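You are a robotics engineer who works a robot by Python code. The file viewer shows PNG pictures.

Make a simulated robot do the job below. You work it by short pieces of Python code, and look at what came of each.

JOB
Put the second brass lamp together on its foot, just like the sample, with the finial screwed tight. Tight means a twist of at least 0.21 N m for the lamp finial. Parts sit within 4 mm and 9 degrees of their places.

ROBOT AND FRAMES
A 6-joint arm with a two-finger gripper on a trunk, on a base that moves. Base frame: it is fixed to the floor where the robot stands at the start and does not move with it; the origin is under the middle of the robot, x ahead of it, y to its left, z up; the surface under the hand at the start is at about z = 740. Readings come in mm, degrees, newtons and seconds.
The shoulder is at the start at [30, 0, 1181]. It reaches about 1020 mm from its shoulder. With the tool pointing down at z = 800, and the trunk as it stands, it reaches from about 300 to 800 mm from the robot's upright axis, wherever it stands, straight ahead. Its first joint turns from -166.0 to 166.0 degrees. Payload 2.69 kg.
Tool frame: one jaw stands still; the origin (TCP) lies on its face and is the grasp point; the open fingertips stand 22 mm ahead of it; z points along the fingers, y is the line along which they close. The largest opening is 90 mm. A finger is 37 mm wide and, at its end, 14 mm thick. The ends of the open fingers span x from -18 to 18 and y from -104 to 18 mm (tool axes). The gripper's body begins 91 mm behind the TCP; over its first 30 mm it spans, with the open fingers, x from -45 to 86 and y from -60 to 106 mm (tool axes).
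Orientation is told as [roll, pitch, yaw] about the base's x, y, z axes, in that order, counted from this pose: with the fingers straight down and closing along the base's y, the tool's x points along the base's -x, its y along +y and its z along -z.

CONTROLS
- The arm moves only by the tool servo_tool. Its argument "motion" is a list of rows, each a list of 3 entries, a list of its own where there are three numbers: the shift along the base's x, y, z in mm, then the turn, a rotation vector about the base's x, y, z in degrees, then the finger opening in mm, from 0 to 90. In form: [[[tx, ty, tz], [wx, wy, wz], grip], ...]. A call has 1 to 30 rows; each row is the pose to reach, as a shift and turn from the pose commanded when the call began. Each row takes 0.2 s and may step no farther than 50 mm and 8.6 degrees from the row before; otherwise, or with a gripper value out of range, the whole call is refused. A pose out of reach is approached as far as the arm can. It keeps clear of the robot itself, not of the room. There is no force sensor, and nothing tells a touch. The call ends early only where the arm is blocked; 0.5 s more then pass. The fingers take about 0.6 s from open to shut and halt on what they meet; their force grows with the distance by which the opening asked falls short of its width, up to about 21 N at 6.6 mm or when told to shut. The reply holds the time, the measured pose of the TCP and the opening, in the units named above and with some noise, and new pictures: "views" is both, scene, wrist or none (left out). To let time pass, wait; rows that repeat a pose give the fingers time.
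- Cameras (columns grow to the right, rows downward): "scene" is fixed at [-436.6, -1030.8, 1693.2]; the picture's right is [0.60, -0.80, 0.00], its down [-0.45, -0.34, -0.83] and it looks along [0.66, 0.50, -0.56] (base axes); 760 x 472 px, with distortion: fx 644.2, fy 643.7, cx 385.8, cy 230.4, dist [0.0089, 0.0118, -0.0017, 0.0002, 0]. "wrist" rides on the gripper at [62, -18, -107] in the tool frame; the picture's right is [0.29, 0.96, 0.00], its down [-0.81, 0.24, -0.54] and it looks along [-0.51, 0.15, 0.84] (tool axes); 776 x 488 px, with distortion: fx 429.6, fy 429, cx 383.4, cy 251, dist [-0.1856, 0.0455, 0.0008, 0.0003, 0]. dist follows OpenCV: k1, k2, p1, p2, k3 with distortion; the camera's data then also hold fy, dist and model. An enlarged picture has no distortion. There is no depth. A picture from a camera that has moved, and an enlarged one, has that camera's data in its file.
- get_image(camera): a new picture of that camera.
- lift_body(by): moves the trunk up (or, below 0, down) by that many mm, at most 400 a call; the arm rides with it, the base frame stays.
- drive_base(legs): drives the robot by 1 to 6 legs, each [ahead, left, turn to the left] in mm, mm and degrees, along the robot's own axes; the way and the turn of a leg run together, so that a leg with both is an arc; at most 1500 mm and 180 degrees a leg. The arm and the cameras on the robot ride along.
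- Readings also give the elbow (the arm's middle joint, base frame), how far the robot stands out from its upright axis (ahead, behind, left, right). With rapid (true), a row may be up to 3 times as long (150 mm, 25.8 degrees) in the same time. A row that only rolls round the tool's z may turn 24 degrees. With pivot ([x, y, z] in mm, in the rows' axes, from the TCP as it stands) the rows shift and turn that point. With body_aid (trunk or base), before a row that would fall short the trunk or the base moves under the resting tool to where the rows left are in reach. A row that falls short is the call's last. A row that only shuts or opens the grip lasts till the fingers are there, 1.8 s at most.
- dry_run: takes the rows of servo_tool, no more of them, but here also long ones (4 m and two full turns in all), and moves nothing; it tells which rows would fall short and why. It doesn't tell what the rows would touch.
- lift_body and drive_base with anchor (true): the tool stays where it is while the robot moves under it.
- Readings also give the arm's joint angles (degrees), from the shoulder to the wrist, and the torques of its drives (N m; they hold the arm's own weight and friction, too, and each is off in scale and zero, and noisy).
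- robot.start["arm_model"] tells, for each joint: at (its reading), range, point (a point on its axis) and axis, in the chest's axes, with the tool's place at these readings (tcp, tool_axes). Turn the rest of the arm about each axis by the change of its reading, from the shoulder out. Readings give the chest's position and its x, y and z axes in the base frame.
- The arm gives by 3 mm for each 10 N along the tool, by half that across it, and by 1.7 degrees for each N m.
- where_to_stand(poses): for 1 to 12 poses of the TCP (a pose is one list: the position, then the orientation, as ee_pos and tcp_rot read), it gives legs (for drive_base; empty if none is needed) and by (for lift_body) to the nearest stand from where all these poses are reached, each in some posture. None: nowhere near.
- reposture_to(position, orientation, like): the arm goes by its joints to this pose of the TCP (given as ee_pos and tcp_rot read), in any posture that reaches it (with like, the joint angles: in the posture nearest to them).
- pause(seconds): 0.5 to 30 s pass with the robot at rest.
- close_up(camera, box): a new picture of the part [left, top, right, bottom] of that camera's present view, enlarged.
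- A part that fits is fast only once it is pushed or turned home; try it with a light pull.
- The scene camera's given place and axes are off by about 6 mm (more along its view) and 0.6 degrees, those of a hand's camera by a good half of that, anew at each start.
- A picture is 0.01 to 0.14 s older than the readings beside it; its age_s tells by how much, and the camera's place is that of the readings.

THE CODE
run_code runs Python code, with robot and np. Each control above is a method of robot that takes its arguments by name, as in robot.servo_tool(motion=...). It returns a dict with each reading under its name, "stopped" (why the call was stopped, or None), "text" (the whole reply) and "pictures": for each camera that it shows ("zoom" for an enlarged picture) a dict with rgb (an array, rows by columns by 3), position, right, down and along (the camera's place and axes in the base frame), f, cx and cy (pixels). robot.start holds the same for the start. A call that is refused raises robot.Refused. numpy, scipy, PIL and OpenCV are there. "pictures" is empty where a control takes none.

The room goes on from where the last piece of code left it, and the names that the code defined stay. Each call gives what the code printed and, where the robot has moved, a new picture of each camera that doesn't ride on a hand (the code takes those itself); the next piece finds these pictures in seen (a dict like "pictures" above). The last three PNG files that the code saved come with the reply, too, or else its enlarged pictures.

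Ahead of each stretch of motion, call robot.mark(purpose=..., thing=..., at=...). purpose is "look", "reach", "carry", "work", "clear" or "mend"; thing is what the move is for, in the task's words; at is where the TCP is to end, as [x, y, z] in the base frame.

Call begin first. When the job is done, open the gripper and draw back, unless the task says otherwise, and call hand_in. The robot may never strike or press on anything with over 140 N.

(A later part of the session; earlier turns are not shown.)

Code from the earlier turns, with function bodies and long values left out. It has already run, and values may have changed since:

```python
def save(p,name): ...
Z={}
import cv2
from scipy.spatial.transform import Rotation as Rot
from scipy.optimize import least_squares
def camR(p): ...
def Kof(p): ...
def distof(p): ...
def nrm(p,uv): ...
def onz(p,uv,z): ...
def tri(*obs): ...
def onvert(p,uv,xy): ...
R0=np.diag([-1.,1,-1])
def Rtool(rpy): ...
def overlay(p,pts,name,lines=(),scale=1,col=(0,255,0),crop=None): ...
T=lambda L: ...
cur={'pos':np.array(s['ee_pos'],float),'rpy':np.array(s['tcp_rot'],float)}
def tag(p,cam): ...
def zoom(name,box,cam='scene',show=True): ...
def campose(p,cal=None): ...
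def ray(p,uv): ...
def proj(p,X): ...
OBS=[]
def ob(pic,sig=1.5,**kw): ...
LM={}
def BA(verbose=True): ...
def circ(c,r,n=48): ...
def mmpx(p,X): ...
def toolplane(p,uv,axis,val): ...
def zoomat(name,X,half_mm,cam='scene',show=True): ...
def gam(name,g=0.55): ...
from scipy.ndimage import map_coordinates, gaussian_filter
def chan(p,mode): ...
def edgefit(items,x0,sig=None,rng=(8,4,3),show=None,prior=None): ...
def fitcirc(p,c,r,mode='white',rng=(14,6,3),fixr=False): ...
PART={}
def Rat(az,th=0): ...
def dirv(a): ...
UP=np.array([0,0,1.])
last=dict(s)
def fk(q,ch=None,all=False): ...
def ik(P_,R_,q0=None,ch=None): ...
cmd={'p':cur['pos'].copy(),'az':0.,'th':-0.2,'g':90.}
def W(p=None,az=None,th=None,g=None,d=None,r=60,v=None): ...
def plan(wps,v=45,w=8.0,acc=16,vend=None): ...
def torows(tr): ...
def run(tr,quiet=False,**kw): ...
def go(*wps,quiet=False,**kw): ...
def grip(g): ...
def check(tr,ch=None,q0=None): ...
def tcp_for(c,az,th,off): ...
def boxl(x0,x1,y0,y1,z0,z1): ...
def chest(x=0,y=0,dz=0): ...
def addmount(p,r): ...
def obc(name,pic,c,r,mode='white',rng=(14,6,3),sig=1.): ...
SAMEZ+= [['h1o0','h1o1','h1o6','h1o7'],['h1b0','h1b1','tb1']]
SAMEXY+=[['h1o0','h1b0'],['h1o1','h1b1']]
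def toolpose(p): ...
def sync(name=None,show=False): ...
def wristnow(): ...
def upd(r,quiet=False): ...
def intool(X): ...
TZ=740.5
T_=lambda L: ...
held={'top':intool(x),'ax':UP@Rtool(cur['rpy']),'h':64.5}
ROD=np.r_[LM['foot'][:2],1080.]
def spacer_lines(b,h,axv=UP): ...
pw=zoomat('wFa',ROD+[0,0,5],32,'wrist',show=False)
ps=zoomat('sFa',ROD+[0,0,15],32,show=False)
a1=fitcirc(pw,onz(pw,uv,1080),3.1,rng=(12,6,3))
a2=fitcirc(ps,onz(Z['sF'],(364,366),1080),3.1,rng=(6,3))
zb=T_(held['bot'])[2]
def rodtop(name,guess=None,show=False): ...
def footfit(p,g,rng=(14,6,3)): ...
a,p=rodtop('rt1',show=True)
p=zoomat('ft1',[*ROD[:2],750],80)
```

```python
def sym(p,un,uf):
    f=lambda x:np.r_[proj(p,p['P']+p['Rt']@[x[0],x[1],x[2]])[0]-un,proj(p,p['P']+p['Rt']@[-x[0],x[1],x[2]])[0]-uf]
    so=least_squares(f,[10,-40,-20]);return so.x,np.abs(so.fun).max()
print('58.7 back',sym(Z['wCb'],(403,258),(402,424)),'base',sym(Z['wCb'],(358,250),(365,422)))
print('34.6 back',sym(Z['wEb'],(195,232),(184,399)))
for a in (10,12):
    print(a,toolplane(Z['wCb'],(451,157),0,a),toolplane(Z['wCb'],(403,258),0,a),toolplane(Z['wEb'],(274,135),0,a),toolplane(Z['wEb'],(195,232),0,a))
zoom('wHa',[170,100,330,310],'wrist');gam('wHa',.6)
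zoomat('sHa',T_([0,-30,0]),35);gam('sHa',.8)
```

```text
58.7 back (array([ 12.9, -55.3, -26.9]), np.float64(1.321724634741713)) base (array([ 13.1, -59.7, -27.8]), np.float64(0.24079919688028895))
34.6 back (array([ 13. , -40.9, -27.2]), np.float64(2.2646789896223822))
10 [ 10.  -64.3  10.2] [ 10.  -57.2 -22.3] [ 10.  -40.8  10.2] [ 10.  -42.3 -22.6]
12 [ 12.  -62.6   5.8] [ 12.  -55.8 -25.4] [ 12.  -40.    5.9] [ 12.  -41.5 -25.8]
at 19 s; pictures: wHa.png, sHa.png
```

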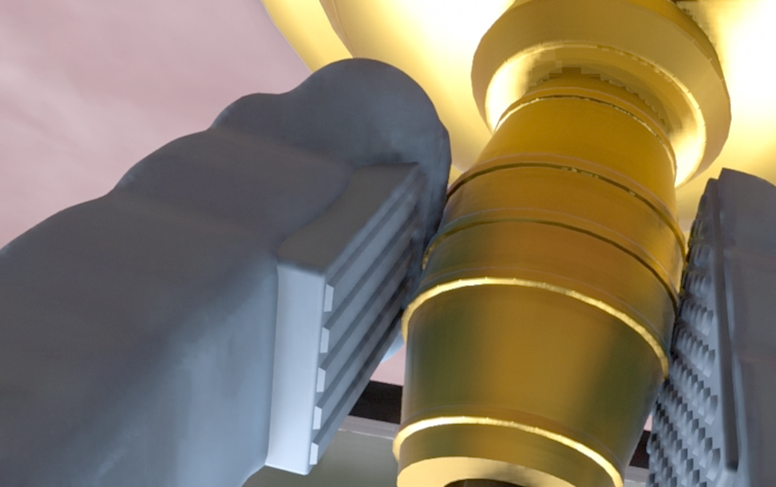

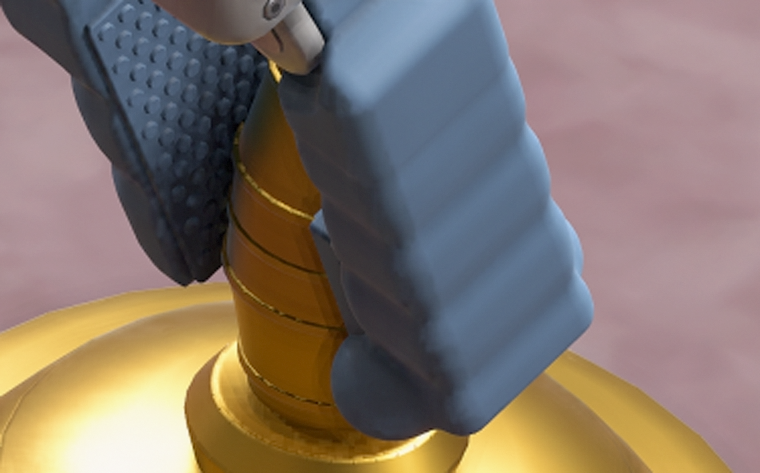

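```python
print(sym(Z['m5'],(398,368),(499,256)),sym(Z['sHa'],(470,435),(592,320)),sym(Z['sE'],(421,392),(503,322)))
print('bar',sym(Z['m5'],(348,337),(457,215)),sym(Z['sE'],(382,357),(474,275)))
# hub model
def rz(a): return Rot.from_euler('z',a,degrees=True).as_matrix()
def seg(a,b,n=10,m=.12): return np.array(a,float)+np.outer(np.linspace(m,1-m,n),np.array(b,float)-a)
def sq(cx,cy,hw,z): return [[cx-hw,cy-hw,z],[cx+hw,cy-hw,z],[cx+hw,cy+hw,z],[cx-hw,cy+hw,z],[cx-hw,cy-hw,z]]
def hub_edges(lobes=(0,1,2,3),boss=True,bore=True):
    E=[]
    for k in lobes:
        R=rz(90*k);o=np.array([[22,-13.75,24],[39,-13.75,24],[39,13.75,24],[22,13.75,24]])@R.T;so=np.array(sq(27.7,0,5.27,24))@R.T
        E+=[(o[i],o[i+1]) for i in range(3)]+[(so[i],so[i+1]) for i in range(4)]
    for on,hw in((boss,13.75),(bore,5.65)):
        if on: q=np.array(sq(0,0,hw,36));E+=[(q[i],q[i+1]) for i in range(4)]
    return E
def hubL(x,E,m=.12):
    R=rz(x[3]) if len(x)==4 else Rot.from_rotvec([x[4],x[5],0],degrees=True).as_matrix()@rz(x[3])
    return [seg(a,b,10,m)@R.T+x[:3] for a,b in E]
E=hub_edges();p=zoomat('h1b',[313,-323,760],45,show=False)
x,e=edgefit([(p,lambda x:hubL(x,E),'white')],[312.7,-323,TZ+.3,4.5],rng=(8,4,3),prior=[50,50,.01,50]);print(np.round(x,2).tolist(),e);HUB1=x
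overlay(p,[],'o1.png',hubL(x,E,0))
def hubgrasp(H,az,th,gap=0,rr=40.,zz=26.5): return np.array(H[:3])-rr*dirv(az)+(14.3+gap)*dirv(az+90)+[0,0,zz]
az=HUB1[3];gp=hubgrasp(HUB1,az,10,3);zt=Rat(cmd['az'],25)[:,2]
tr=plan([W(d=3*Rat(cmd['az'],25)[:,1],g=52,r=0,v=3),W(d=-70*zt,r=50),W([400,-400,890],-5,15,50,r=100),W(gp+[-8,0,62],az,10,48)]);check(tr)
```

```text
(array([ 13.3, -85.6,   1.8]), np.float64(0.11970504323085152)) (array([ 13. , -58.4,  13. ]), np.float64(0.08065535161097159)) (array([ 13.3, -52.6,  21. ]), np.float64(0.8109893968430697))
bar (array([ 14.6, -71.5,   3.9]), np.float64(0.30320028791607)) (array([ 15.2, -41.9,  13.1]), np.float64(0.15259391143649736))
[312.59, -323.0, 740.8, 4.09] 0.5268526295857778
rows 14 err 0.0 min [ 43.1  27.5   0.   71.1  21.5  14.  -99.7] max [ 58.   58.6   0.  136.5  38.8  30.  -42.1] step [1.5 5.1 0.  7.6 3.9 3.2 8. ]
at 19 s; pictures: o1.png
```

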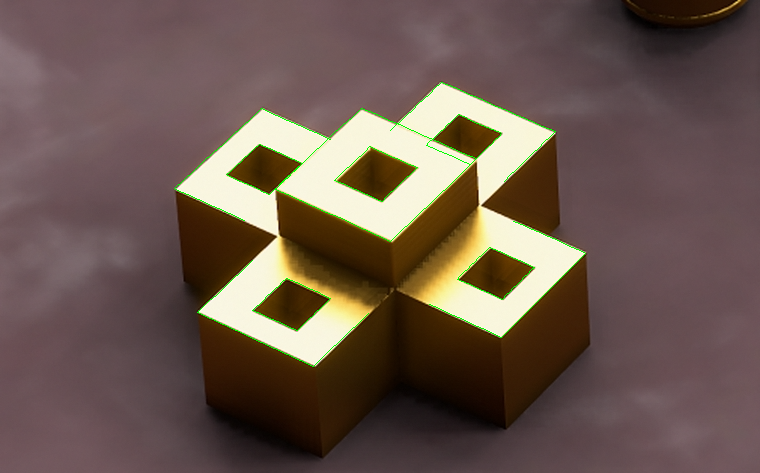

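```python
Rt_=Rat(cmd['az'],25)
robot.mark(purpose='clear',thing='medium spacer',at=(cmd['p']-70*zt).tolist())
grip(50)
go(W(d=2.5*Rt_[:,1]-4*zt,r=3,v=8),W(d=-66*zt),quiet=True)
robot.mark(purpose='reach',thing='lower hub',at=gp.tolist())
go(W([400,-400,890],-5,15,50,r=100),W(gp+[-6,0,50],az,10,48));sync('wI',True)
```

```text
t 19.6 pos [ 622.4 -505.8  826. ] err [ 1.5 -3.8  2.6] [-0.11, -0.49, -0.06] g 50.2 q [43.7, 58.4, 0.0, 71.0, 22.8, 29.0, -43.6] tq [-0.44, -33.01, 1.11, -8.38, 0.33, -0.91, 0.07] 
t 24.4 pos [ 262.5 -309.5  819.8] err [-2.9 -0.9  2.5] [0.16, 0.01, -0.25] g 48.4 q [58.6, 28.9, 0.0, 136.4, 42.4, 13.3, -103.7] tq [-0.11, -18.22, 1.11, -3.56, 0.01, -0.1, 0.08]
at 24 s; pictures: scene, wI.png
```

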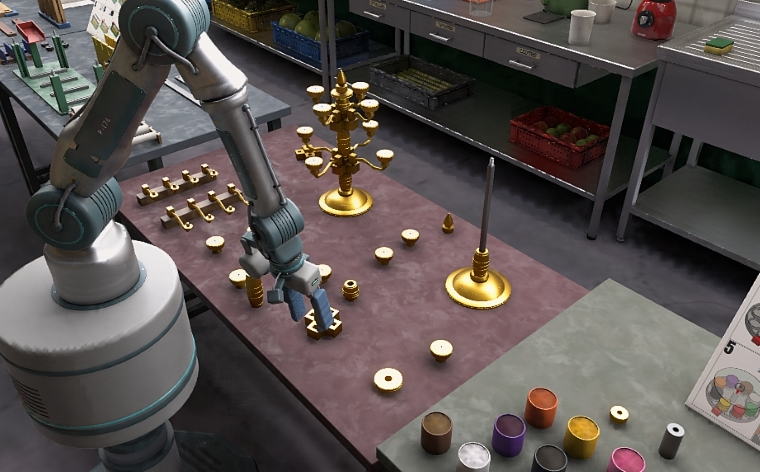

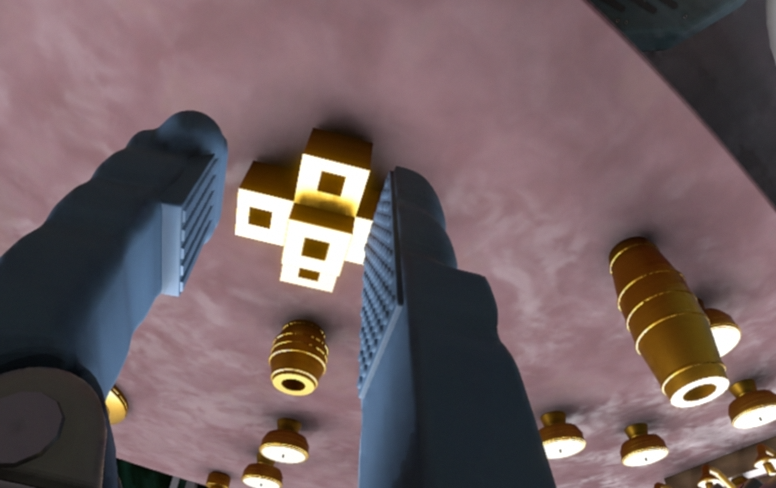

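```python
p=zoomat('wIa',HUB1[:3]+[0,0,24],48,'wrist',show=False)
E2=hub_edges(lobes=(2,3))
x,e=edgefit([(p,lambda x:hubL(x,E2),'white')],HUB1,rng=(16,8,3));print(np.round(x,2).tolist(),e);HW=x
overlay(p,[],'o1.png',hubL(x,E2,0))
for n,loc in [('h1c',[0,0,36]),('h1s2',[-27.7,0,24]),('h1s3',[0,-27.7,24])]:
    OBS.append((n,'wIa',tuple(proj(p,HW[:3]+rz(HW[3])@loc)[0]),1.5));OBS.append((n,'h1b',tuple(proj(Z['h1b'],HUB1[:3]+rz(HUB1[3])@loc)[0]),1.5))
zoomat('wIb',PART['short'],30,'wrist',show=False);zoomat('wIc',PART['long'],30,'wrist',show=False)
obc('short','wIb',PART['short'],13,rng=(25,10,3),sig=2);obc('short','t_short',PART['short'],13);obc('long','wIc',LM['long'],13,rng=(25,10,3),sig=2)
zoomat('sI',T_([0,-60,-113]),45);print(proj(Z['sI'],T_([LM['T_s%d'%i] for i in(1,2,3,4)])))
```

```text
[313.14, -323.4, 740.33, 4.17] 0.5128771872335005
short wIb (array([ 420.5, -309.8,  781.5]), np.float64(12.56089491527448), 0.5008247901221389)
short t_short (array([ 424.3, -308.2,  781.5]), np.float64(12.948647401955245), 0.12521604939952324)
long wIc (array([ 281.9, -153.5,  830.3]), np.float64(12.996692110748919), 0.23653714114834806)
[[316.5 235.6]
 [410.  133.2]
 [344.1 338.1]
 [434.  235.2]]
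at 24 s; pictures: o1.png, sI.png
```

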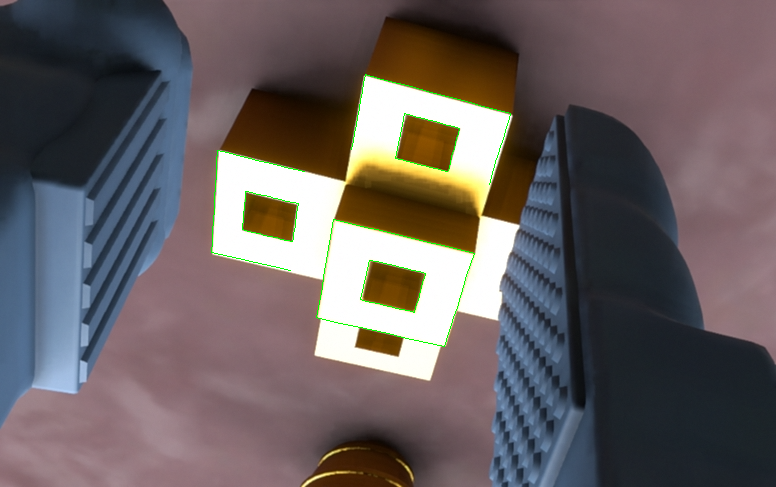

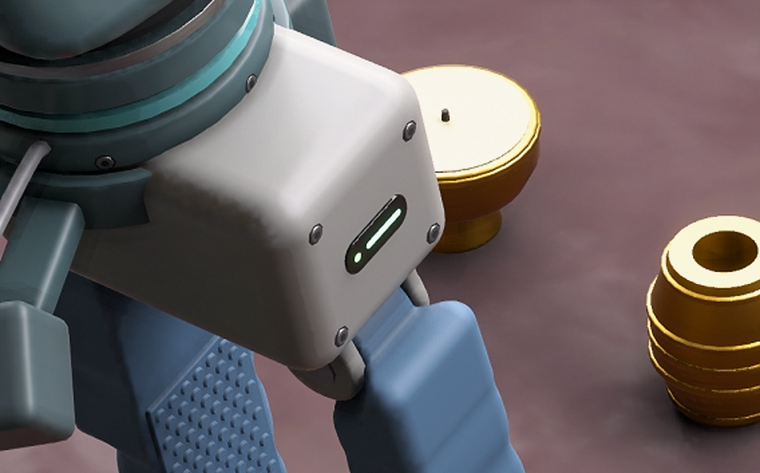

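```python
ob('sI',3,T_s1=(316,234),T_s2=(409,130),T_s3=(342,336),T_s4=(434,233))
SAMEZ[-2]+=['h1s2','h1s3']
sd=BA();print({n:LM[n] for n in ['h1c','h1s2','h1b0','tb1','foot','rodtop','short','long','med','T_s1','T_s2','T_padA']})
x,e=edgefit([(Z['wIa'],lambda x:hubL(x,E2),'white')],HW,rng=(8,3));HW=x;print(np.round(x,2).tolist())
def err(): return cur['pos']-cmd['p']
def errR(): return Rot.from_matrix(Rtool(cur['rpy'])@Rat(cmd['az'],cmd['th']).T).as_rotvec(degrees=True)
az=HW[3]-errR()[2];gp=hubgrasp(HW,HW[3],10,2.5,rr=41,zz=27.5);print(gp,az)
go(W(gp-err()+[0,0,22],az,r=10),W(gp-err(),v=12),v=25);sync('wJ',True);print('hub in tool',intool(HW[:3]+[0,0,24]))
```

```text
scene [0.6, 0.13, 2.5, -0.39, 0.75, 0.18] [2.0, 2.23, 1.13, 0.09, 0.08, 0.05]
wrist [0.41, -2.85, -2.21, -0.44, 0.22, 0.32] [0.58, 1.17, 1.04, 0.13, 0.11, 0.09]
rms 0.47368434073542476
  bad ('short', 'wIb', (np.float64(396.79079066152383), np.float64(214.14695245225153))) [1.4 8.2]
{'h1c': array([ 313.6, -323.4,  775.7]), 'h1s2': array([ 285.8, -325.4,  763.7]), 'h1b0': array([ 273.2, -312.8,  739.9]), 'tb1': array([674.8, 226. , 739.9]), 'foot': array([ 622.8, -523.3,  784.9]), 'rodtop': array([ 622.7, -523. , 1079.3]), 'short': array([ 425.4, -308.8,  780.3]), 'long': array([ 281.5, -153.8,  829.9]), 'med': array([ 170.1, -471.4,  804.5]), 'T_s1': array([  14.7,  -60.1, -127.8]), 'T_s2': array([ -15.1,  -60.1, -128. ]), 'T_padA': array([ 14.3,   0.3, -43.1])}
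[312.92, -323.58, 740.41, 4.24]
[ 270.8 -309.8  767.9] 4.484580337239373
t 25.5 pos [ 272.1 -311.3  768.2] err [-1.6 -2.3  2.7] [0.16, 0.08, -0.13] g 48.4 q [57.3, 37.6, 0.0, 134.2, 69.3, 9.5, -130.3] tq [-0.87, -18.88, 0.79, -3.23, 0.06, 0.05, -0.02] 
hub in tool [-38.5 -15.4  10.5]
at 26 s; pictures: scene, wJ.png
```

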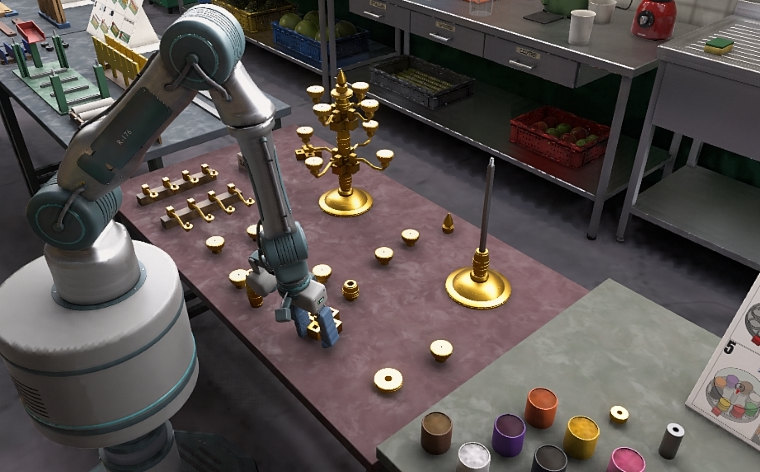

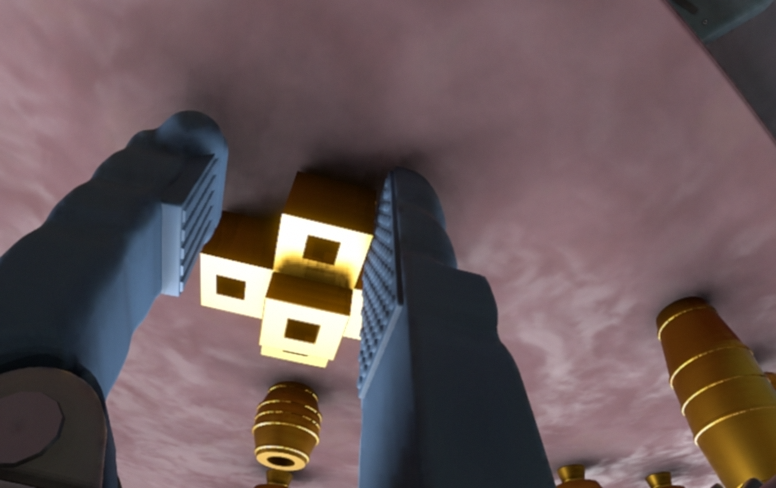

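```python
def fithub(name,g,show='o1.png',rng=(16,8,3)):
    p=zoomat(name,np.array(g[:3])+[0,0,24],45,'wrist',show=False);g=np.r_[g,0,0] if len(g)==4 else g
    x,e=edgefit([(p,lambda x:hubL(x,E2),'white')],g,rng=rng);print('hub',np.round(x,2).tolist(),e)
    if show: overlay(p,[],show,hubL(x,E2,0))
    return x
def hubR(x): return Rot.from_rotvec([x[4],x[5],0],degrees=True).as_matrix()@rz(x[3])
def hubfrom(pos,R):
    a=np.degrees(np.arctan2(R[1,0],R[0,0]));w=Rot.from_matrix(R@rz(a).T).as_rotvec(degrees=True);return np.r_[pos,a,w[:2]]
x0=fithub('wJa',HW,None)
grip(0);x1=fithub('wJb',x0,None);hp=intool(x1[:3]);hR=Rtool(cur['rpy']).T@hubR(x1);print(hp)
robot.mark(purpose='carry',thing='lower hub',at=[586,-500,877])
go(W(d=[3,-2,60]),v=25)
x2=fithub('wKa',hubfrom(T_(hp),Rtool(cur['rpy'])@hR));print(intool(x2[:3]));zoomat('sK',x2[:3]+[0,0,20],55)
```

```text
hub [312.47, -324.52, 740.26, 4.37, -0.75, -0.07] 0.4861054260548334
t 26.4 pos [ 273.  -310.3  768.1] err [-0.7 -1.3  2.6] [-0.0, -0.04, -0.25] g 27.6 q [57.4, 37.6, 0.0, 134.4, 71.9, 9.4, -133.0] tq [-0.56, -18.87, 0.85, -2.27, 0.27, 0.11, -0.29] 
hub [312.15, -323.91, 740.38, 3.82, -1.62, 0.29] 0.49505389998254956
[-32.6 -16.5  33.9]
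t 27.7 pos [ 278.1 -311.   823.5] err [ 1.4 -0.  -1.9] [0.07, 0.17, -0.06] g 27.6 q [56.6, 29.0, 0.0, 134.8, 38.0, 14.2, -97.8] tq [-0.07, -21.64, 0.95, -5.54, 0.12, -0.05, 0.1] 
hub [317.94, -327.04, 796.86, 0.67, -3.36, -0.22] 0.31338919249151387
[-33.4 -19.1  32.8]
at 28 s; pictures: scene, o1.png, sK.png
```

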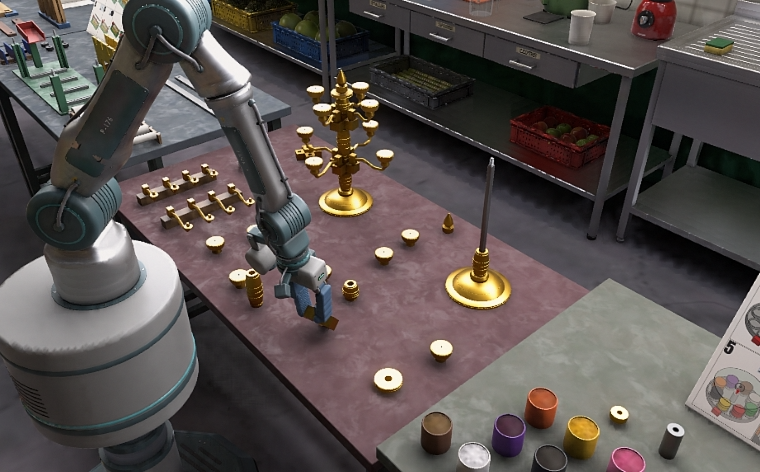

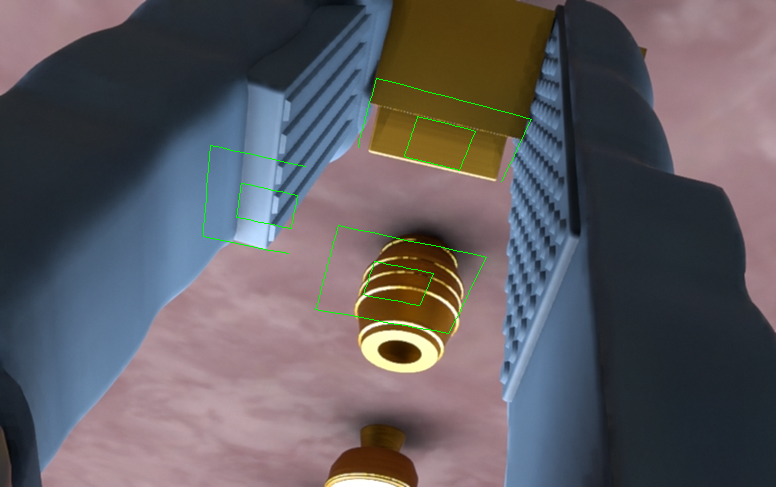

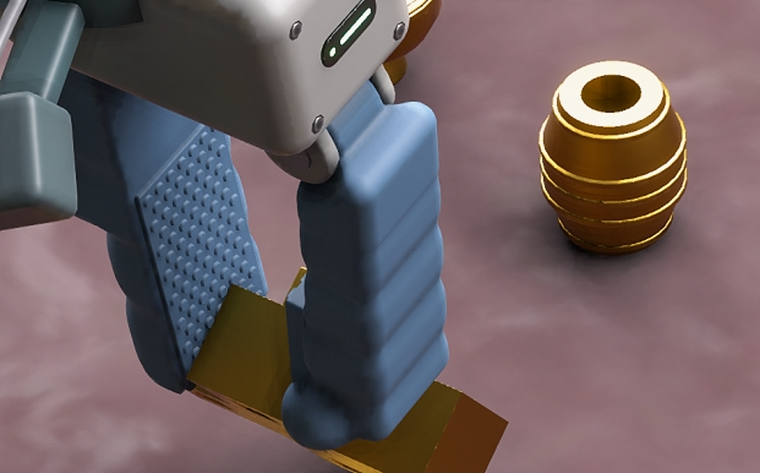

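```python
zoomat('sK2',[295,-322,780],70);
pts=[('wKa',[-39,-13.75,24],(371,104)),('wKa',[-39,13.75,24],(525,139)),('wKa',[-13.75,-13.75,36],(369,151)),('wKa',[-13.75,13.75,36],(498,180)),('sK',[-39,13.75,24],(231,285)),('sK',[-39,13.75,0],(187,373)),('sK',[-13.75,-39,24],(460,392)),('sK',[13.75,-39,24],(508,422))]
def hR_(x): return rz(x[3])@Rot.from_euler('y',x[4],degrees=True).as_matrix()@Rot.from_euler('x',x[5],degrees=True).as_matrix()
so=least_squares(lambda x:np.concatenate([proj(Z[n],x[:3]+hR_(x)@l)[0]-uv for n,l,uv in pts]),[290,-325,775,4,45,0]);x=so.x;print(x,so.fun)
edge=np.array([x[:3]+hR_(x)@[39,y,0] for y in(-13.75,13.75)]);print('far bottom edge',edge)
piv=T_([-5,-14,9]);print('pivot',piv,hR_(x).T@(piv-x[:3]))
overlay(Z['sK2'],edge,'sK2.png',[seg(a,b,2,0)@hR_(x).T+x[:3] for a,b in hub_edges()])
```

```text
[ 289.4 -325.7  773.6    3.5   53.3   -0.8] [ 2.  -2.  -1.8 -0.5  1.2 -2.2 -1.7 -1.8  1.7 -5.2 -1.5  1.4  1.5 -2.2 -0.7 -1.4]
far bottom edge [[ 313.6 -338.   742.5]
 [ 311.7 -310.6  742.3]]
pivot [ 285.6 -324.5  815.5] [-35.7   1.2  22.1]
at 28 s; pictures: sK2.png
```

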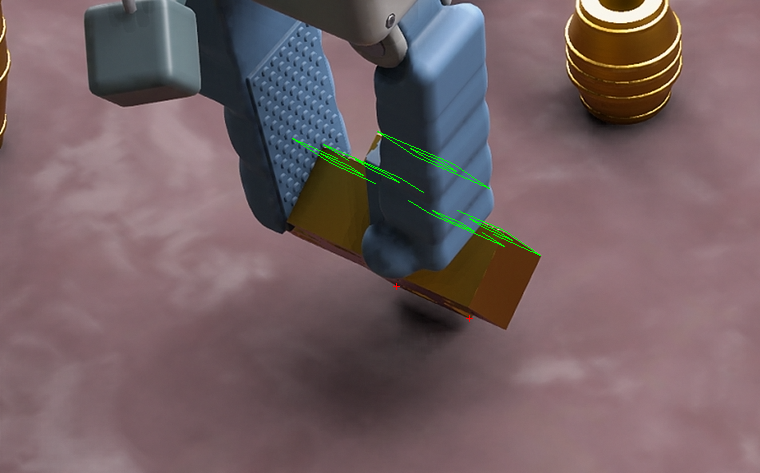

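```python
def Rat(az,th=0,ro=None):
    ro=cmd.get('ro',0) if ro is None else ro
    return Rot.from_euler('xyz',[ro,-th,az],degrees=True).as_matrix()@R0
for c in ([312,-323],[340,-345],[365,-370],[390,-395]):
  for az in (-15,-5,5):
    out=[]
    for ro in (0,6):
        R=Rat(az,28,ro);Pp=np.r_[c,771]+39*dirv(az+90);out.append(ik(Pp,R,[55,40,0,125,70,20,-130])[0][[0,3,4,5,6]])
    print(c,az,*out)
print(Rat(0,28,6))
```

```text
[312, -323] -15 [  54.   142.5  144.1   30.  -183.5] [  57.3  139.9  125.8   28.7 -169.8]
[312, -323] -5 [  57.4  141.1  129.7   28.7 -182.4] [  59.8  137.8  110.3   28.  -166.3]
[312, -323] 5 [  60.1  139.   114.1   27.7 -179.1] [  61.7  135.3   94.3   28.  -161.7]
[340, -345] -15 [  52.4  137.1  140.1   26.2 -177.3] [  55.5  134.5  120.3   26.2 -161.5]
[340, -345] -5 [  55.5  135.7  124.5   25.9 -174.3] [  57.8  132.4  104.2   26.5 -157.2]
[340, -345] 5 [  58.1  133.7  108.    26.  -170. ] [  59.6  129.9   88.3   27.7 -152.5]
[365, -370] -15 [  51.7  131.4  134.    22.8 -169.8] [  54.6  128.7  112.7   24.1 -152.1]
[365, -370] -5 [  54.5  130.   117.    23.5 -165.1] [  56.7  126.7   96.4   25.6 -147.3]
[365, -370] 5 [  56.9  128.   100.1   24.8 -160. ] [  58.4  124.1   81.2   27.9 -143.2]
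[390, -395] -15 [  51.2  125.5  125.9   19.9 -160.5] [  53.8  122.8  103.9   22.5 -141.7]
[390, -395] -5 [  53.8  124.1  108.1   21.7 -154.7] [  55.8  120.7   88.2   25.2 -137.2]
[390, -395] 5 [  56.   122.    91.6   24.1 -149.6] [  57.4  118.    74.3   28.6 -134.2]
[[-0.9 -0.   0.5]
 [ 0.   1.   0.1]
 [-0.5  0.1 -0.9]]
at 28 s; pictures: none, as the robot has not moved
```

```python
def Rat(az,th=0,ro=None):
    ro=cmd['ro'] if ro is None else ro
    return rz(az)@Rot.from_euler('x',ro,degrees=True).as_matrix()@Rot.from_euler('y',-th,degrees=True).as_matrix()@R0
cmd['ro']=0.
def W(p=None,az=None,th=None,g=None,d=None,r=60,v=None,ro=None): return dict(p=p,az=az,th=th,g=g,d=d,r=r,v=v,ro=ro)
def state(): return np.r_[cmd['p'],cmd['az'],cmd['th'],cmd['g'],cmd['ro']]
def plan(wps,v=45,w=8.0,acc=16,start=None):
    S=[state() if start is None else np.array(start,float)];rad=[0];vs=[]
    for k in wps:
        a=S[-1].copy()
        if k['p'] is not None: a[:3]=k['p']
        if k['d'] is not None: a[:3]+=k['d']
        for j,n in ((3,'az'),(4,'th'),(5,'g'),(6,'ro')):
            if k[n] is not None: a[j]=k[n]
        S.append(a);rad.append(k['r']);vs.append(k['v'] or v)
    S=np.array(S);met=lambda d:max(np.linalg.norm(d[:3]),np.linalg.norm(d[[3,4,6]])*v/w,1e-6)
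    Ls=[met(S[i+1]-S[i]) for i in range(len(S)-1)];pts=[S[0]];vl=[vs[0]]
    def line(a,b,vv):
        for t in np.linspace(0,1,max(4,int(met(b-a)/.5)+2))[1:]: pts.append(a+(b-a)*t);vl.append(vv)
    for i in range(1,len(S)):
        if i<len(S)-1 and rad[i]>0:
            ra=min(rad[i],Ls[i-1]/2);rb=min(rad[i],Ls[i]/2)
            a=S[i]+(S[i-1]-S[i])*ra/Ls[i-1];b=S[i]+(S[i+1]-S[i])*rb/Ls[i];line(pts[-1],a,vs[i-1])
            for t in np.linspace(0,1,int(ra+rb)*2+3)[1:]: pts.append((1-t)**2*a+2*t*(1-t)*S[i]+t*t*b);vl.append(vs[i-1]*(1-t)+vs[i]*t)
        else: line(pts[-1],S[i],vs[i-1])
    pts=np.array(pts);ds=np.array([met(d) for d in np.diff(pts,axis=0)]);vl=np.array(vl,float);vl[0]=min(vl[0],3);vl[-1]=min(vl[-1],3)
    for i in range(1,len(vl)): vl[i]=min(vl[i],np.sqrt(vl[i-1]**2+2*acc*ds[i-1]))
    for i in range(len(vl)-2,-1,-1): vl[i]=min(vl[i],np.sqrt(vl[i+1]**2+2*acc*ds[i]))
    tt=np.r_[0,np.cumsum(ds/((vl[1:]+vl[:-1])/2))];n=max(1,int(np.ceil(tt[-1]-1e-6)))
    return np.array([[np.interp(t,tt,pts[:,j]) for j in range(7)] for t in np.linspace(0,tt[-1],n+1)[1:]])
def torows(tr):
    Rc=Rat(cmd['az'],cmd['th']);rows=[];pv=np.zeros(3)
    for a in tr:
        wv=Rot.from_matrix(Rat(a[3],a[4],a[6])@Rc.T).as_rotvec(degrees=True);nn=np.linalg.norm(wv)
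        if nn>90:
            alt=wv-wv/nn*360
            if np.linalg.norm(alt-pv)<np.linalg.norm(wv-pv): wv=alt
        pv=wv;rows.append([np.round(a[:3]-cmd['p'],3).tolist(),np.round(wv,4).tolist(),float(np.clip(round(a[5],2),0,90))])
    return rows
def run(tr,quiet=False,**kw):
    n=int(np.ceil(len(tr)/30))
    for part in np.array_split(np.array(tr),n):
        r=robot.servo_tool(motion=torows(part),**kw);a=part[-1]
        cmd.update(p=a[:3].copy(),az=a[3],th=a[4],g=a[5],ro=a[6]);upd(r,quiet)
        if r['stopped']: print(r['text']);raise RuntimeError('stopped')
    return r
def grip(g,quiet=False):
    a=state();a[5]=g;return run([a],quiet)
def check(tr,ch=None,q0=None):
    q=np.array(q0 if q0 is not None else last['joint angles']);Q=[];E=[]
    for a in tr:
        q,e=ik(a[:3],Rat(a[3],a[4],a[6]),q,ch);Q.append(q);E.append(e)
    Q=np.array(Q);print('rows',len(tr),'err',round(max(E),1),'min',Q.min(0),'max',Q.max(0),'step',np.abs(np.diff(Q,axis=0)).max(0) if len(Q)>1 else 0);return Q
for c,az in (([375,-380],-3),([385,-390],0)):
    print(ik(np.r_[c,770]+39*dirv(az+90)+12*dirv(az),Rat(az,33,3),[55,40,0,125,70,20,-130])[0],ik(np.r_[624,-524,880]+39*dirv(75.5)+12*dirv(-14.5),Rat(-14.5,33,3),[45,40,0,70,20,20,-40])[0])
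p0=cmd['p'].copy();u=dirv(4);wps=[]
for be in (60,48,36,26):
    wps.append(W(p0-u*(78*np.cos(np.radians(be))-27)+UP*(78*np.sin(np.radians(be))-73-3),r=8,v=12))
wps+= [W([p0[0]-30,p0[1]-12,772],r=12,v=12),W(np.r_[(np.array([380,-385,0])-40*dirv(-2)+15*dirv(88))[:2],770],az=-2,v=20)]
tr=plan(wps);check(tr)
robot.mark(purpose='mend',thing='lower hub',at=tr[-1][:3].tolist())
run(tr);sync('wL',True);zoomat('sL',T_([-30,-14,20]),60)
```

```text
[  56.3   44.6    0.   126.1  108.4   29.  -158.5] [ 43.6  54.3   0.   73.2  37.9  29.4 -58. ]
[  56.5   45.4    0.   123.   100.8   29.  -153.5] [ 43.6  54.3   0.   73.2  37.9  29.4 -58. ]
rows 13 err 0.0 min [  53.6   29.4    0.   120.1   33.5    9.9 -132.5] max [ 62.2  41.7   0.  137.3  66.4  14.  -83.8] step [1.6 1.8 0.  2.8 7.  1.  9.7]
t 30.7 pos [ 339.3 -369.4  770.8] err [-1.2 -0.7  0.8] [0.07, 0.14, -0.08] g 27.6 q [53.8, 41.3, 0.0, 120.6, 33.9, 14.2, -84.4] tq [0.72, -25.68, 1.5, -4.63, 0.18, -0.39, 0.11]
at 31 s; pictures: scene, wL.png, sL.png
```

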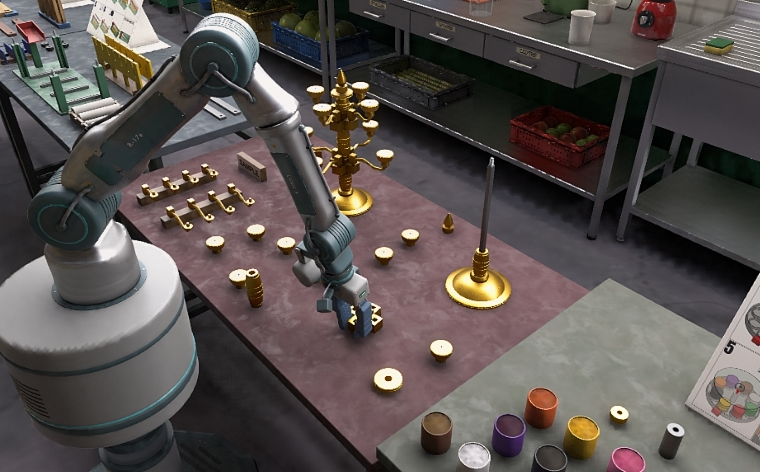

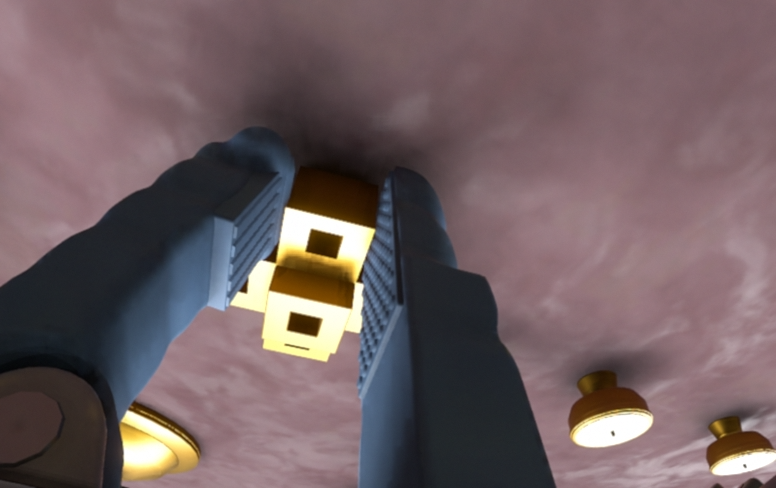

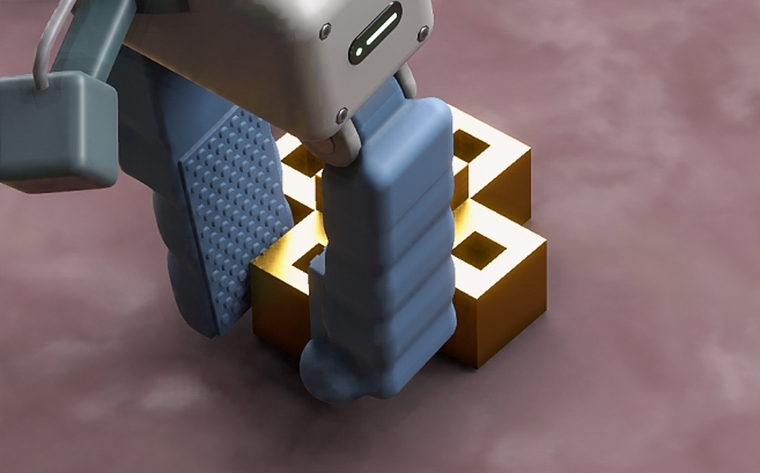

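```python
grip(90)
g=np.r_[T_([-33,-16,34])[:2],740.3,-2]
p=zoomat('wLa',g[:3]+[0,0,24],45,'wrist',show=False);x,e=edgefit([(p,lambda x:hubL(x,E2),'white')],g,rng=(30,16,8,3));print(np.round(x,2).tolist(),e);overlay(p,[],'o1.png',hubL(x,E2,0));HW=x
def crossgrasp(H,gap=0,zz=29.): return np.array(H[:3])+12*dirv(H[3])+(40+gap)*dirv(H[3]+90)+[0,0,zz]
gp=crossgrasp(HW,4);u=dirv(HW[3]);print(gp)
```

```text
t 31.5 pos [ 339.2 -369.3  771.7] err [-1.3 -0.7  1.7] [-0.21, -0.03, 0.14] g 89.6 q [53.9, 41.2, 0.0, 120.7, 34.6, 14.0, -85.3] tq [1.06, -22.11, 0.92, -4.94, 0.08, -0.47, 0.06] 
[376.99, -386.14, 740.39, -1.4] 0.7136728101320446
[ 390.1 -342.4  769.4]
at 32 s; pictures: scene, o1.png
```

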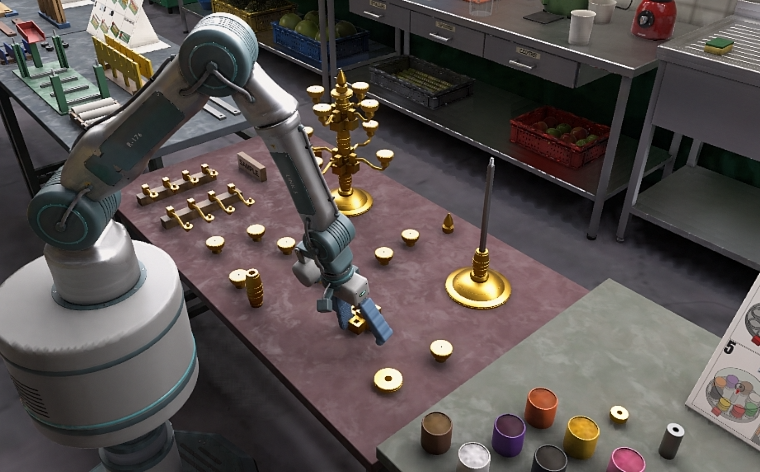

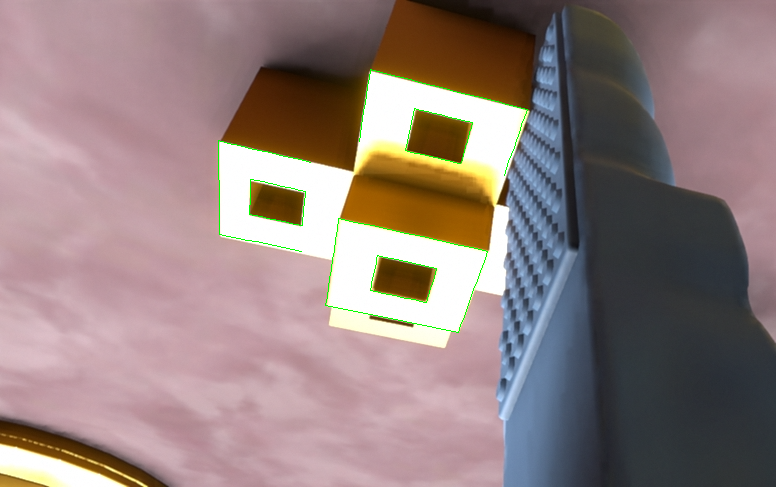

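```python
gp=crossgrasp(HW,2.5)-err();az=HW[3]
tr=plan([W(gp-46*u+2*dirv(az+90)+[0,0,10],az,18,ro=1,r=20),W(gp-18*u+1.5*dirv(az+90)+[0,0,9],az,33,ro=3,r=12),W(gp,v=9)],v=22,w=6);check(tr)
robot.mark(purpose='mend',thing='lower hub',at=gp.tolist())
run(tr);sync('wM',True);zoomat('sM',HW[:3]+[0,0,20],60)
E2=hub_edges(lobes=(2,));x=fithub('wMa',HW);print(intool(x[:3]+[0,0,24]),x[:3]-cur['pos'])
```

```text
rows 7 err 0.0 min [  53.6   39.9    0.   122.3   47.1   13.5 -157.5] max [ 57.5  45.    0.  127.4 105.9  29.3 -97.4] step [ 1.4  1.7  0.   3.4 27.2  5.3 27.8]
t 33.5 pos [ 392.1 -344.6  768.5] err [ 0.8 -1.4  0.8] [-0.07, 0.23, -0.14] g 89.6 q [56.6, 44.8, 0.0, 125.0, 105.1, 29.1, -156.7] tq [0.83, -23.12, 1.43, -3.38, 0.17, 0.79, 0.03] 
hub [368.19, -387.12, 740.62, -5.14, -3.64, 7.3] 0.34068035869119473
[ 20.  -43.3 -10.9] [-23.9 -42.5 -27.9]
at 33 s; pictures: scene, wM.png, sM.png, o1.png
```

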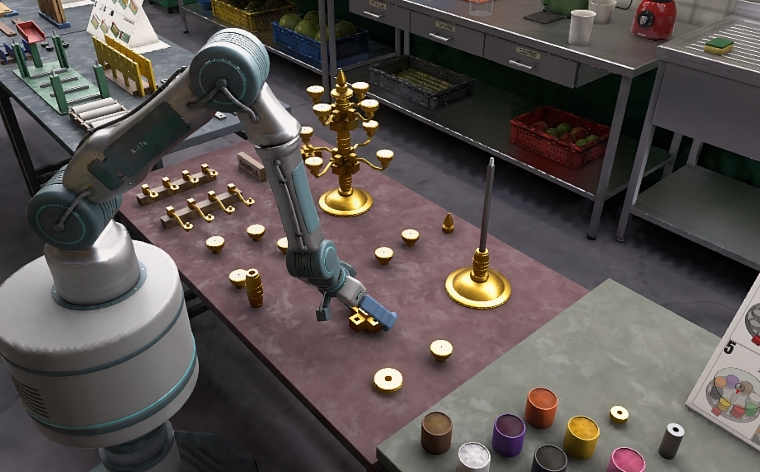

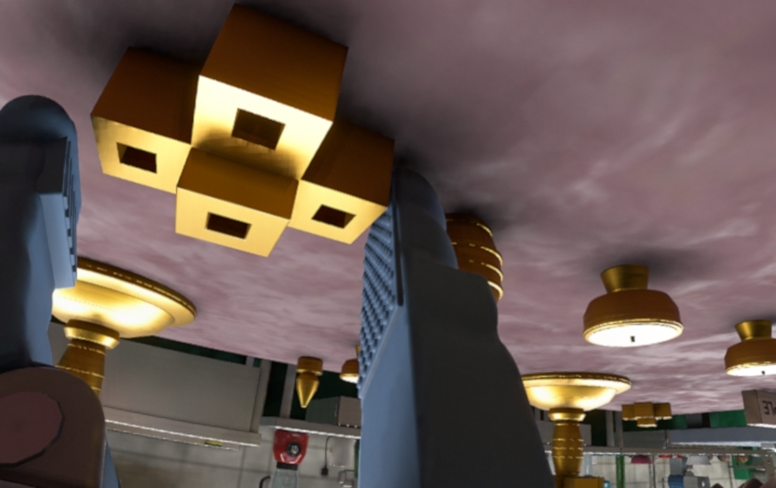

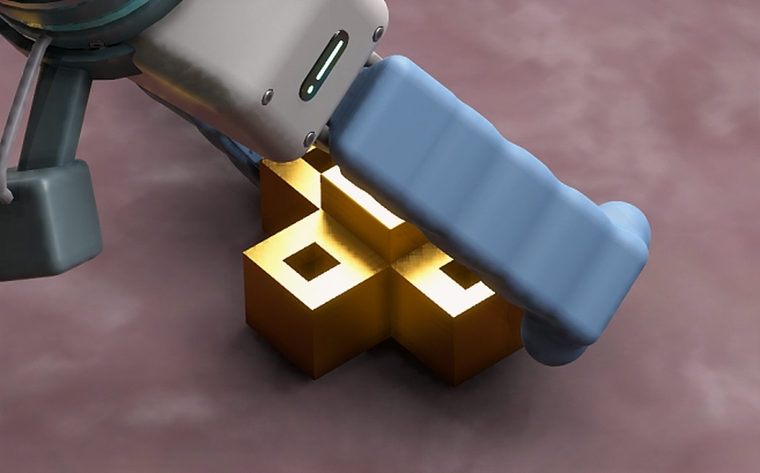

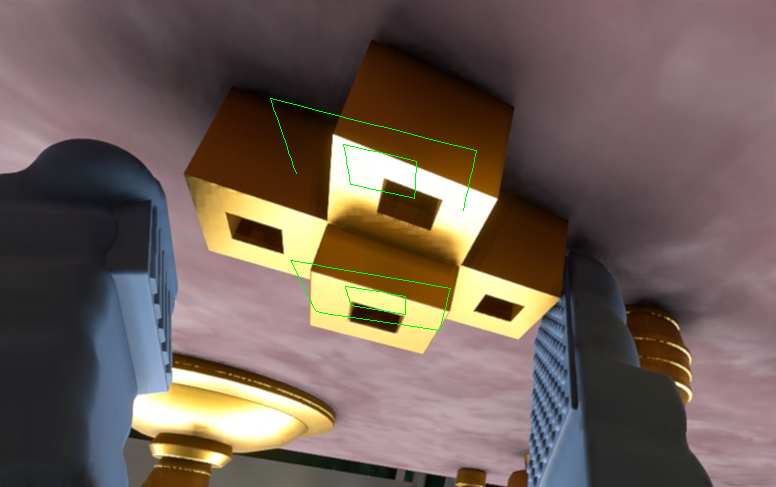

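```python
def pnp(pts,g):
    so=least_squares(lambda x:np.concatenate([proj(Z[n],x[:3]+hubR(x)@l)[0]-uv for n,l,uv in pts]),g);return so.x,np.abs(so.fun).max()
pts=[('wMa',l,uv) for l,uv in [([-39,-13.75,24],(333,135)),([-39,13.75,24],(497,197)),([-13.75,-39,24],(186,175)),([13.75,-39,24],(208,250)),([-13.75,-13.75,36],(311,272)),([-13.75,13.75,36],(450,315)),([13.75,13.75,36],(423,353)),([13.75,-13.75,36],(310,324)),([-13.75,39,24],(560,295)),([13.75,39,24],(519,338)),([-39,-13.75,0],(372,41)),([-39,13.75,0],(513,107))]]
x,e=pnp(pts,np.r_[HW,0,0]);print(np.round(x,2).tolist(),e)
E3=hub_edges(lobes=(1,2,3))
x,e=edgefit([(Z['wMa'],lambda x:hubL(x,E3),'rgb')],x,rng=(4,3));print(np.round(x,2).tolist(),e);HM=x
overlay(Z['wMa'],[],'o1.png',hubL(x,E3,0));overlay(Z['sM'],[],'o2.png',hubL(x,E3,0))
print(intool(x[:3]+[0,0,24]),rz(-x[3])@(x[:3]-cur['pos']))
a=fitcirc(zoomat('t_short2',LM['short'],30,show=False),LM['short'],13);print(a)
```

```text
[383.89, -386.94, 739.22, -12.99, -0.47, 0.02] 3.340393220499152
[383.23, -386.81, 739.56, -13.06, -0.21, -0.09] 0.5199810644610806
[  8.  -42.6  -1.9] [  0.9 -43.1 -28.9]
(array([ 424.2, -308.9,  780.3]), np.float64(13.515010842231952), 0.2299051591581678)
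at 33 s; pictures: o1.png, o2.png
```

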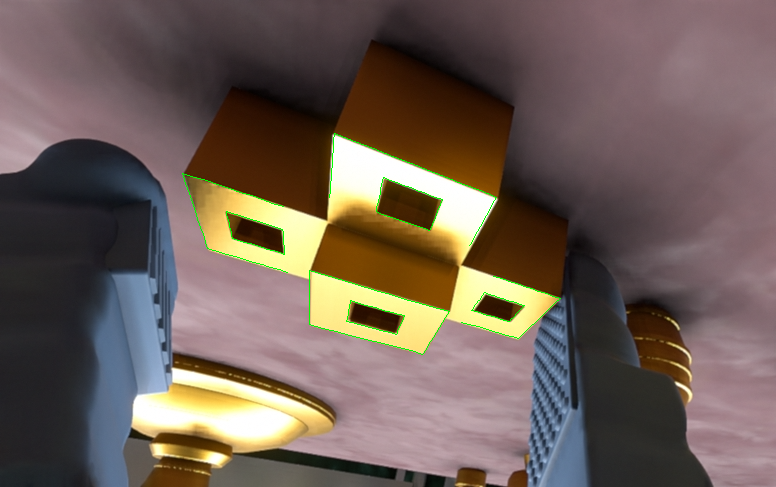

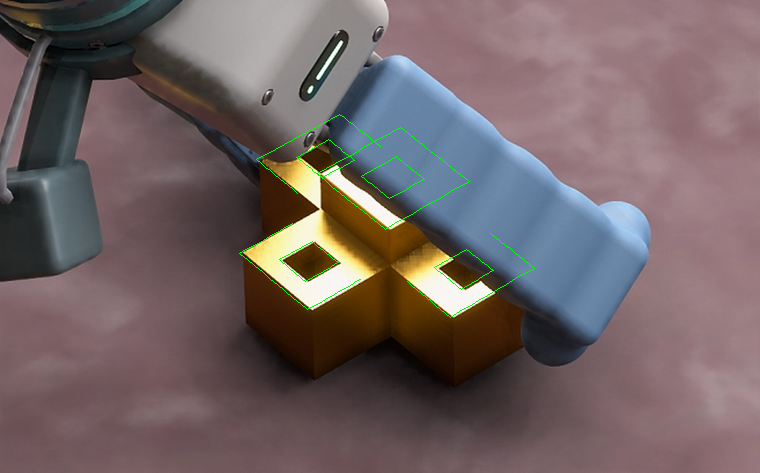

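```python
HM[2]=740.0
gp=crossgrasp(HM,1.2)-err();az=HM[3]+.1
tr=plan([W(gp,az)],v=8,w=3);check(tr)
robot.mark(purpose='mend',thing='lower hub',at=gp.tolist())
run(tr)
def fithub(name,g,E=None,show='o1.png',rng=(10,5,3),mode='rgb'):
    E=E or E3;p=zoomat(name,np.array(g[:3])+[0,0,24],45,'wrist',show=False);g=np.r_[g,0,0] if len(g)==4 else g
    x,e=edgefit([(p,lambda x:hubL(x,E),mode)],g,rng=rng);print('hub',np.round(x,2).tolist(),e)
    if show: overlay(p,[],show,hubL(x,E,0))
    return x
x=fithub('wNa',HM,rng=(14,8,4,3));print(intool(x[:3]+[0,0,24]),rz(-x[3])@(x[:3]-cur['pos']))
```

```text
rows 5 err 0.0 min [  52.8   44.5    0.   125.6  109.2   27.5 -161.6] max [  55.5   44.8    0.   126.9  124.4   28.8 -158. ] step [0.7 0.1 0.  0.4 3.9 0.4 0.9]
t 34.8 pos [ 402.7 -350.1  769.5] err [-0.8 -2.1  1.3] [0.15, 0.08, 0.17] g 89.6 q [53.7, 44.4, 0.0, 126.7, 122.6, 27.6, -160.7] tq [0.61, -22.29, 0.9, -3.09, 0.13, 0.84, 0.0] 
hub [382.31, -387.58, 740.05, -13.25, -0.21, 0.01] 0.5093474568358678
[ 11.4 -41.3  -3.6] [-11.2 -41.1 -29.4]
at 35 s; pictures: scene, o1.png
```

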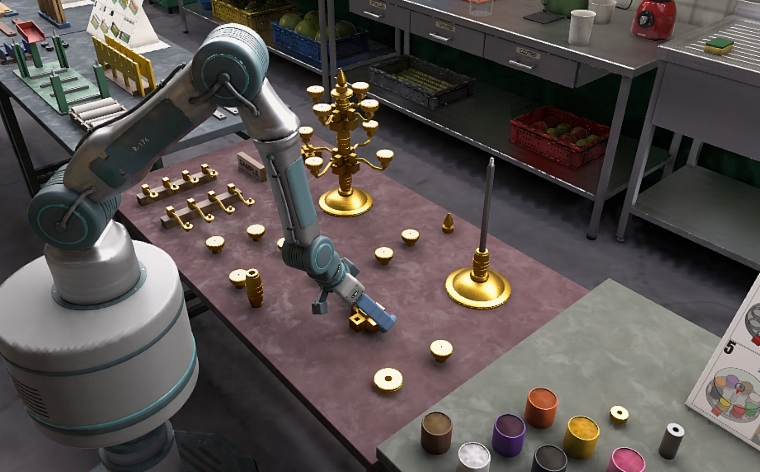

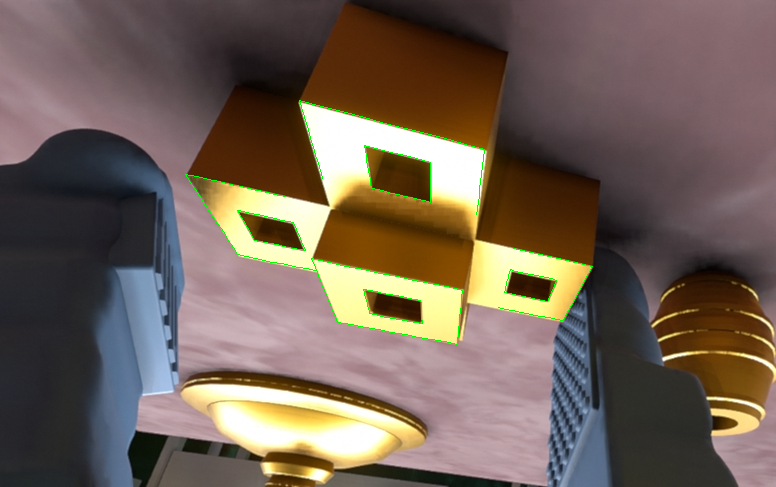

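```python
grip(0);x1=fithub('wNb',x,show=None);hp=intool(x1[:3]);hR=Rtool(cur['rpy']).T@hubR(x1);print(hp)
robot.mark(purpose='carry',thing='lower hub',at=[645,-489,878])
go(W(d=[0,0,25]),v=12)
x2=fithub('wNc',hubfrom(T_(hp),Rtool(cur['rpy'])@hR));print(intool(x2[:3]));zoomat('sN',x2[:3]+[0,0,20],55)
```

```text
t 35.7 pos [ 402.5 -350.6  769.5] err [-0.9 -2.5  1.3] [-0.31, 0.11, 0.33] g 80.5 q [53.6, 44.4, 0.0, 126.8, 123.5, 27.6, -161.9] tq [-0.58, -21.42, 1.02, -2.7, 0.13, 0.51, 0.41] 
hub [382.35, -387.28, 740.09, -12.87, -0.19, -0.03] 0.5162842424232594
[ 24.7 -41.6  16.7]
t 37.3 pos [ 402.5 -348.8  795.5] err [-0.9 -0.8  2.3] [0.25, -0.21, -0.08] g 77.5 q [53.7, 40.4, 0.0, 128.0, 118.4, 26.6, -155.6] tq [-0.18, -25.86, 1.11, -4.74, 0.25, 1.56, -0.18] 
hub [381.56, -386.0, 764.33, -14.04, -2.68, 1.16] 0.764603627377958
[ 25.8 -42.7  17.6]
at 37 s; pictures: scene, o1.png, sN.png
```

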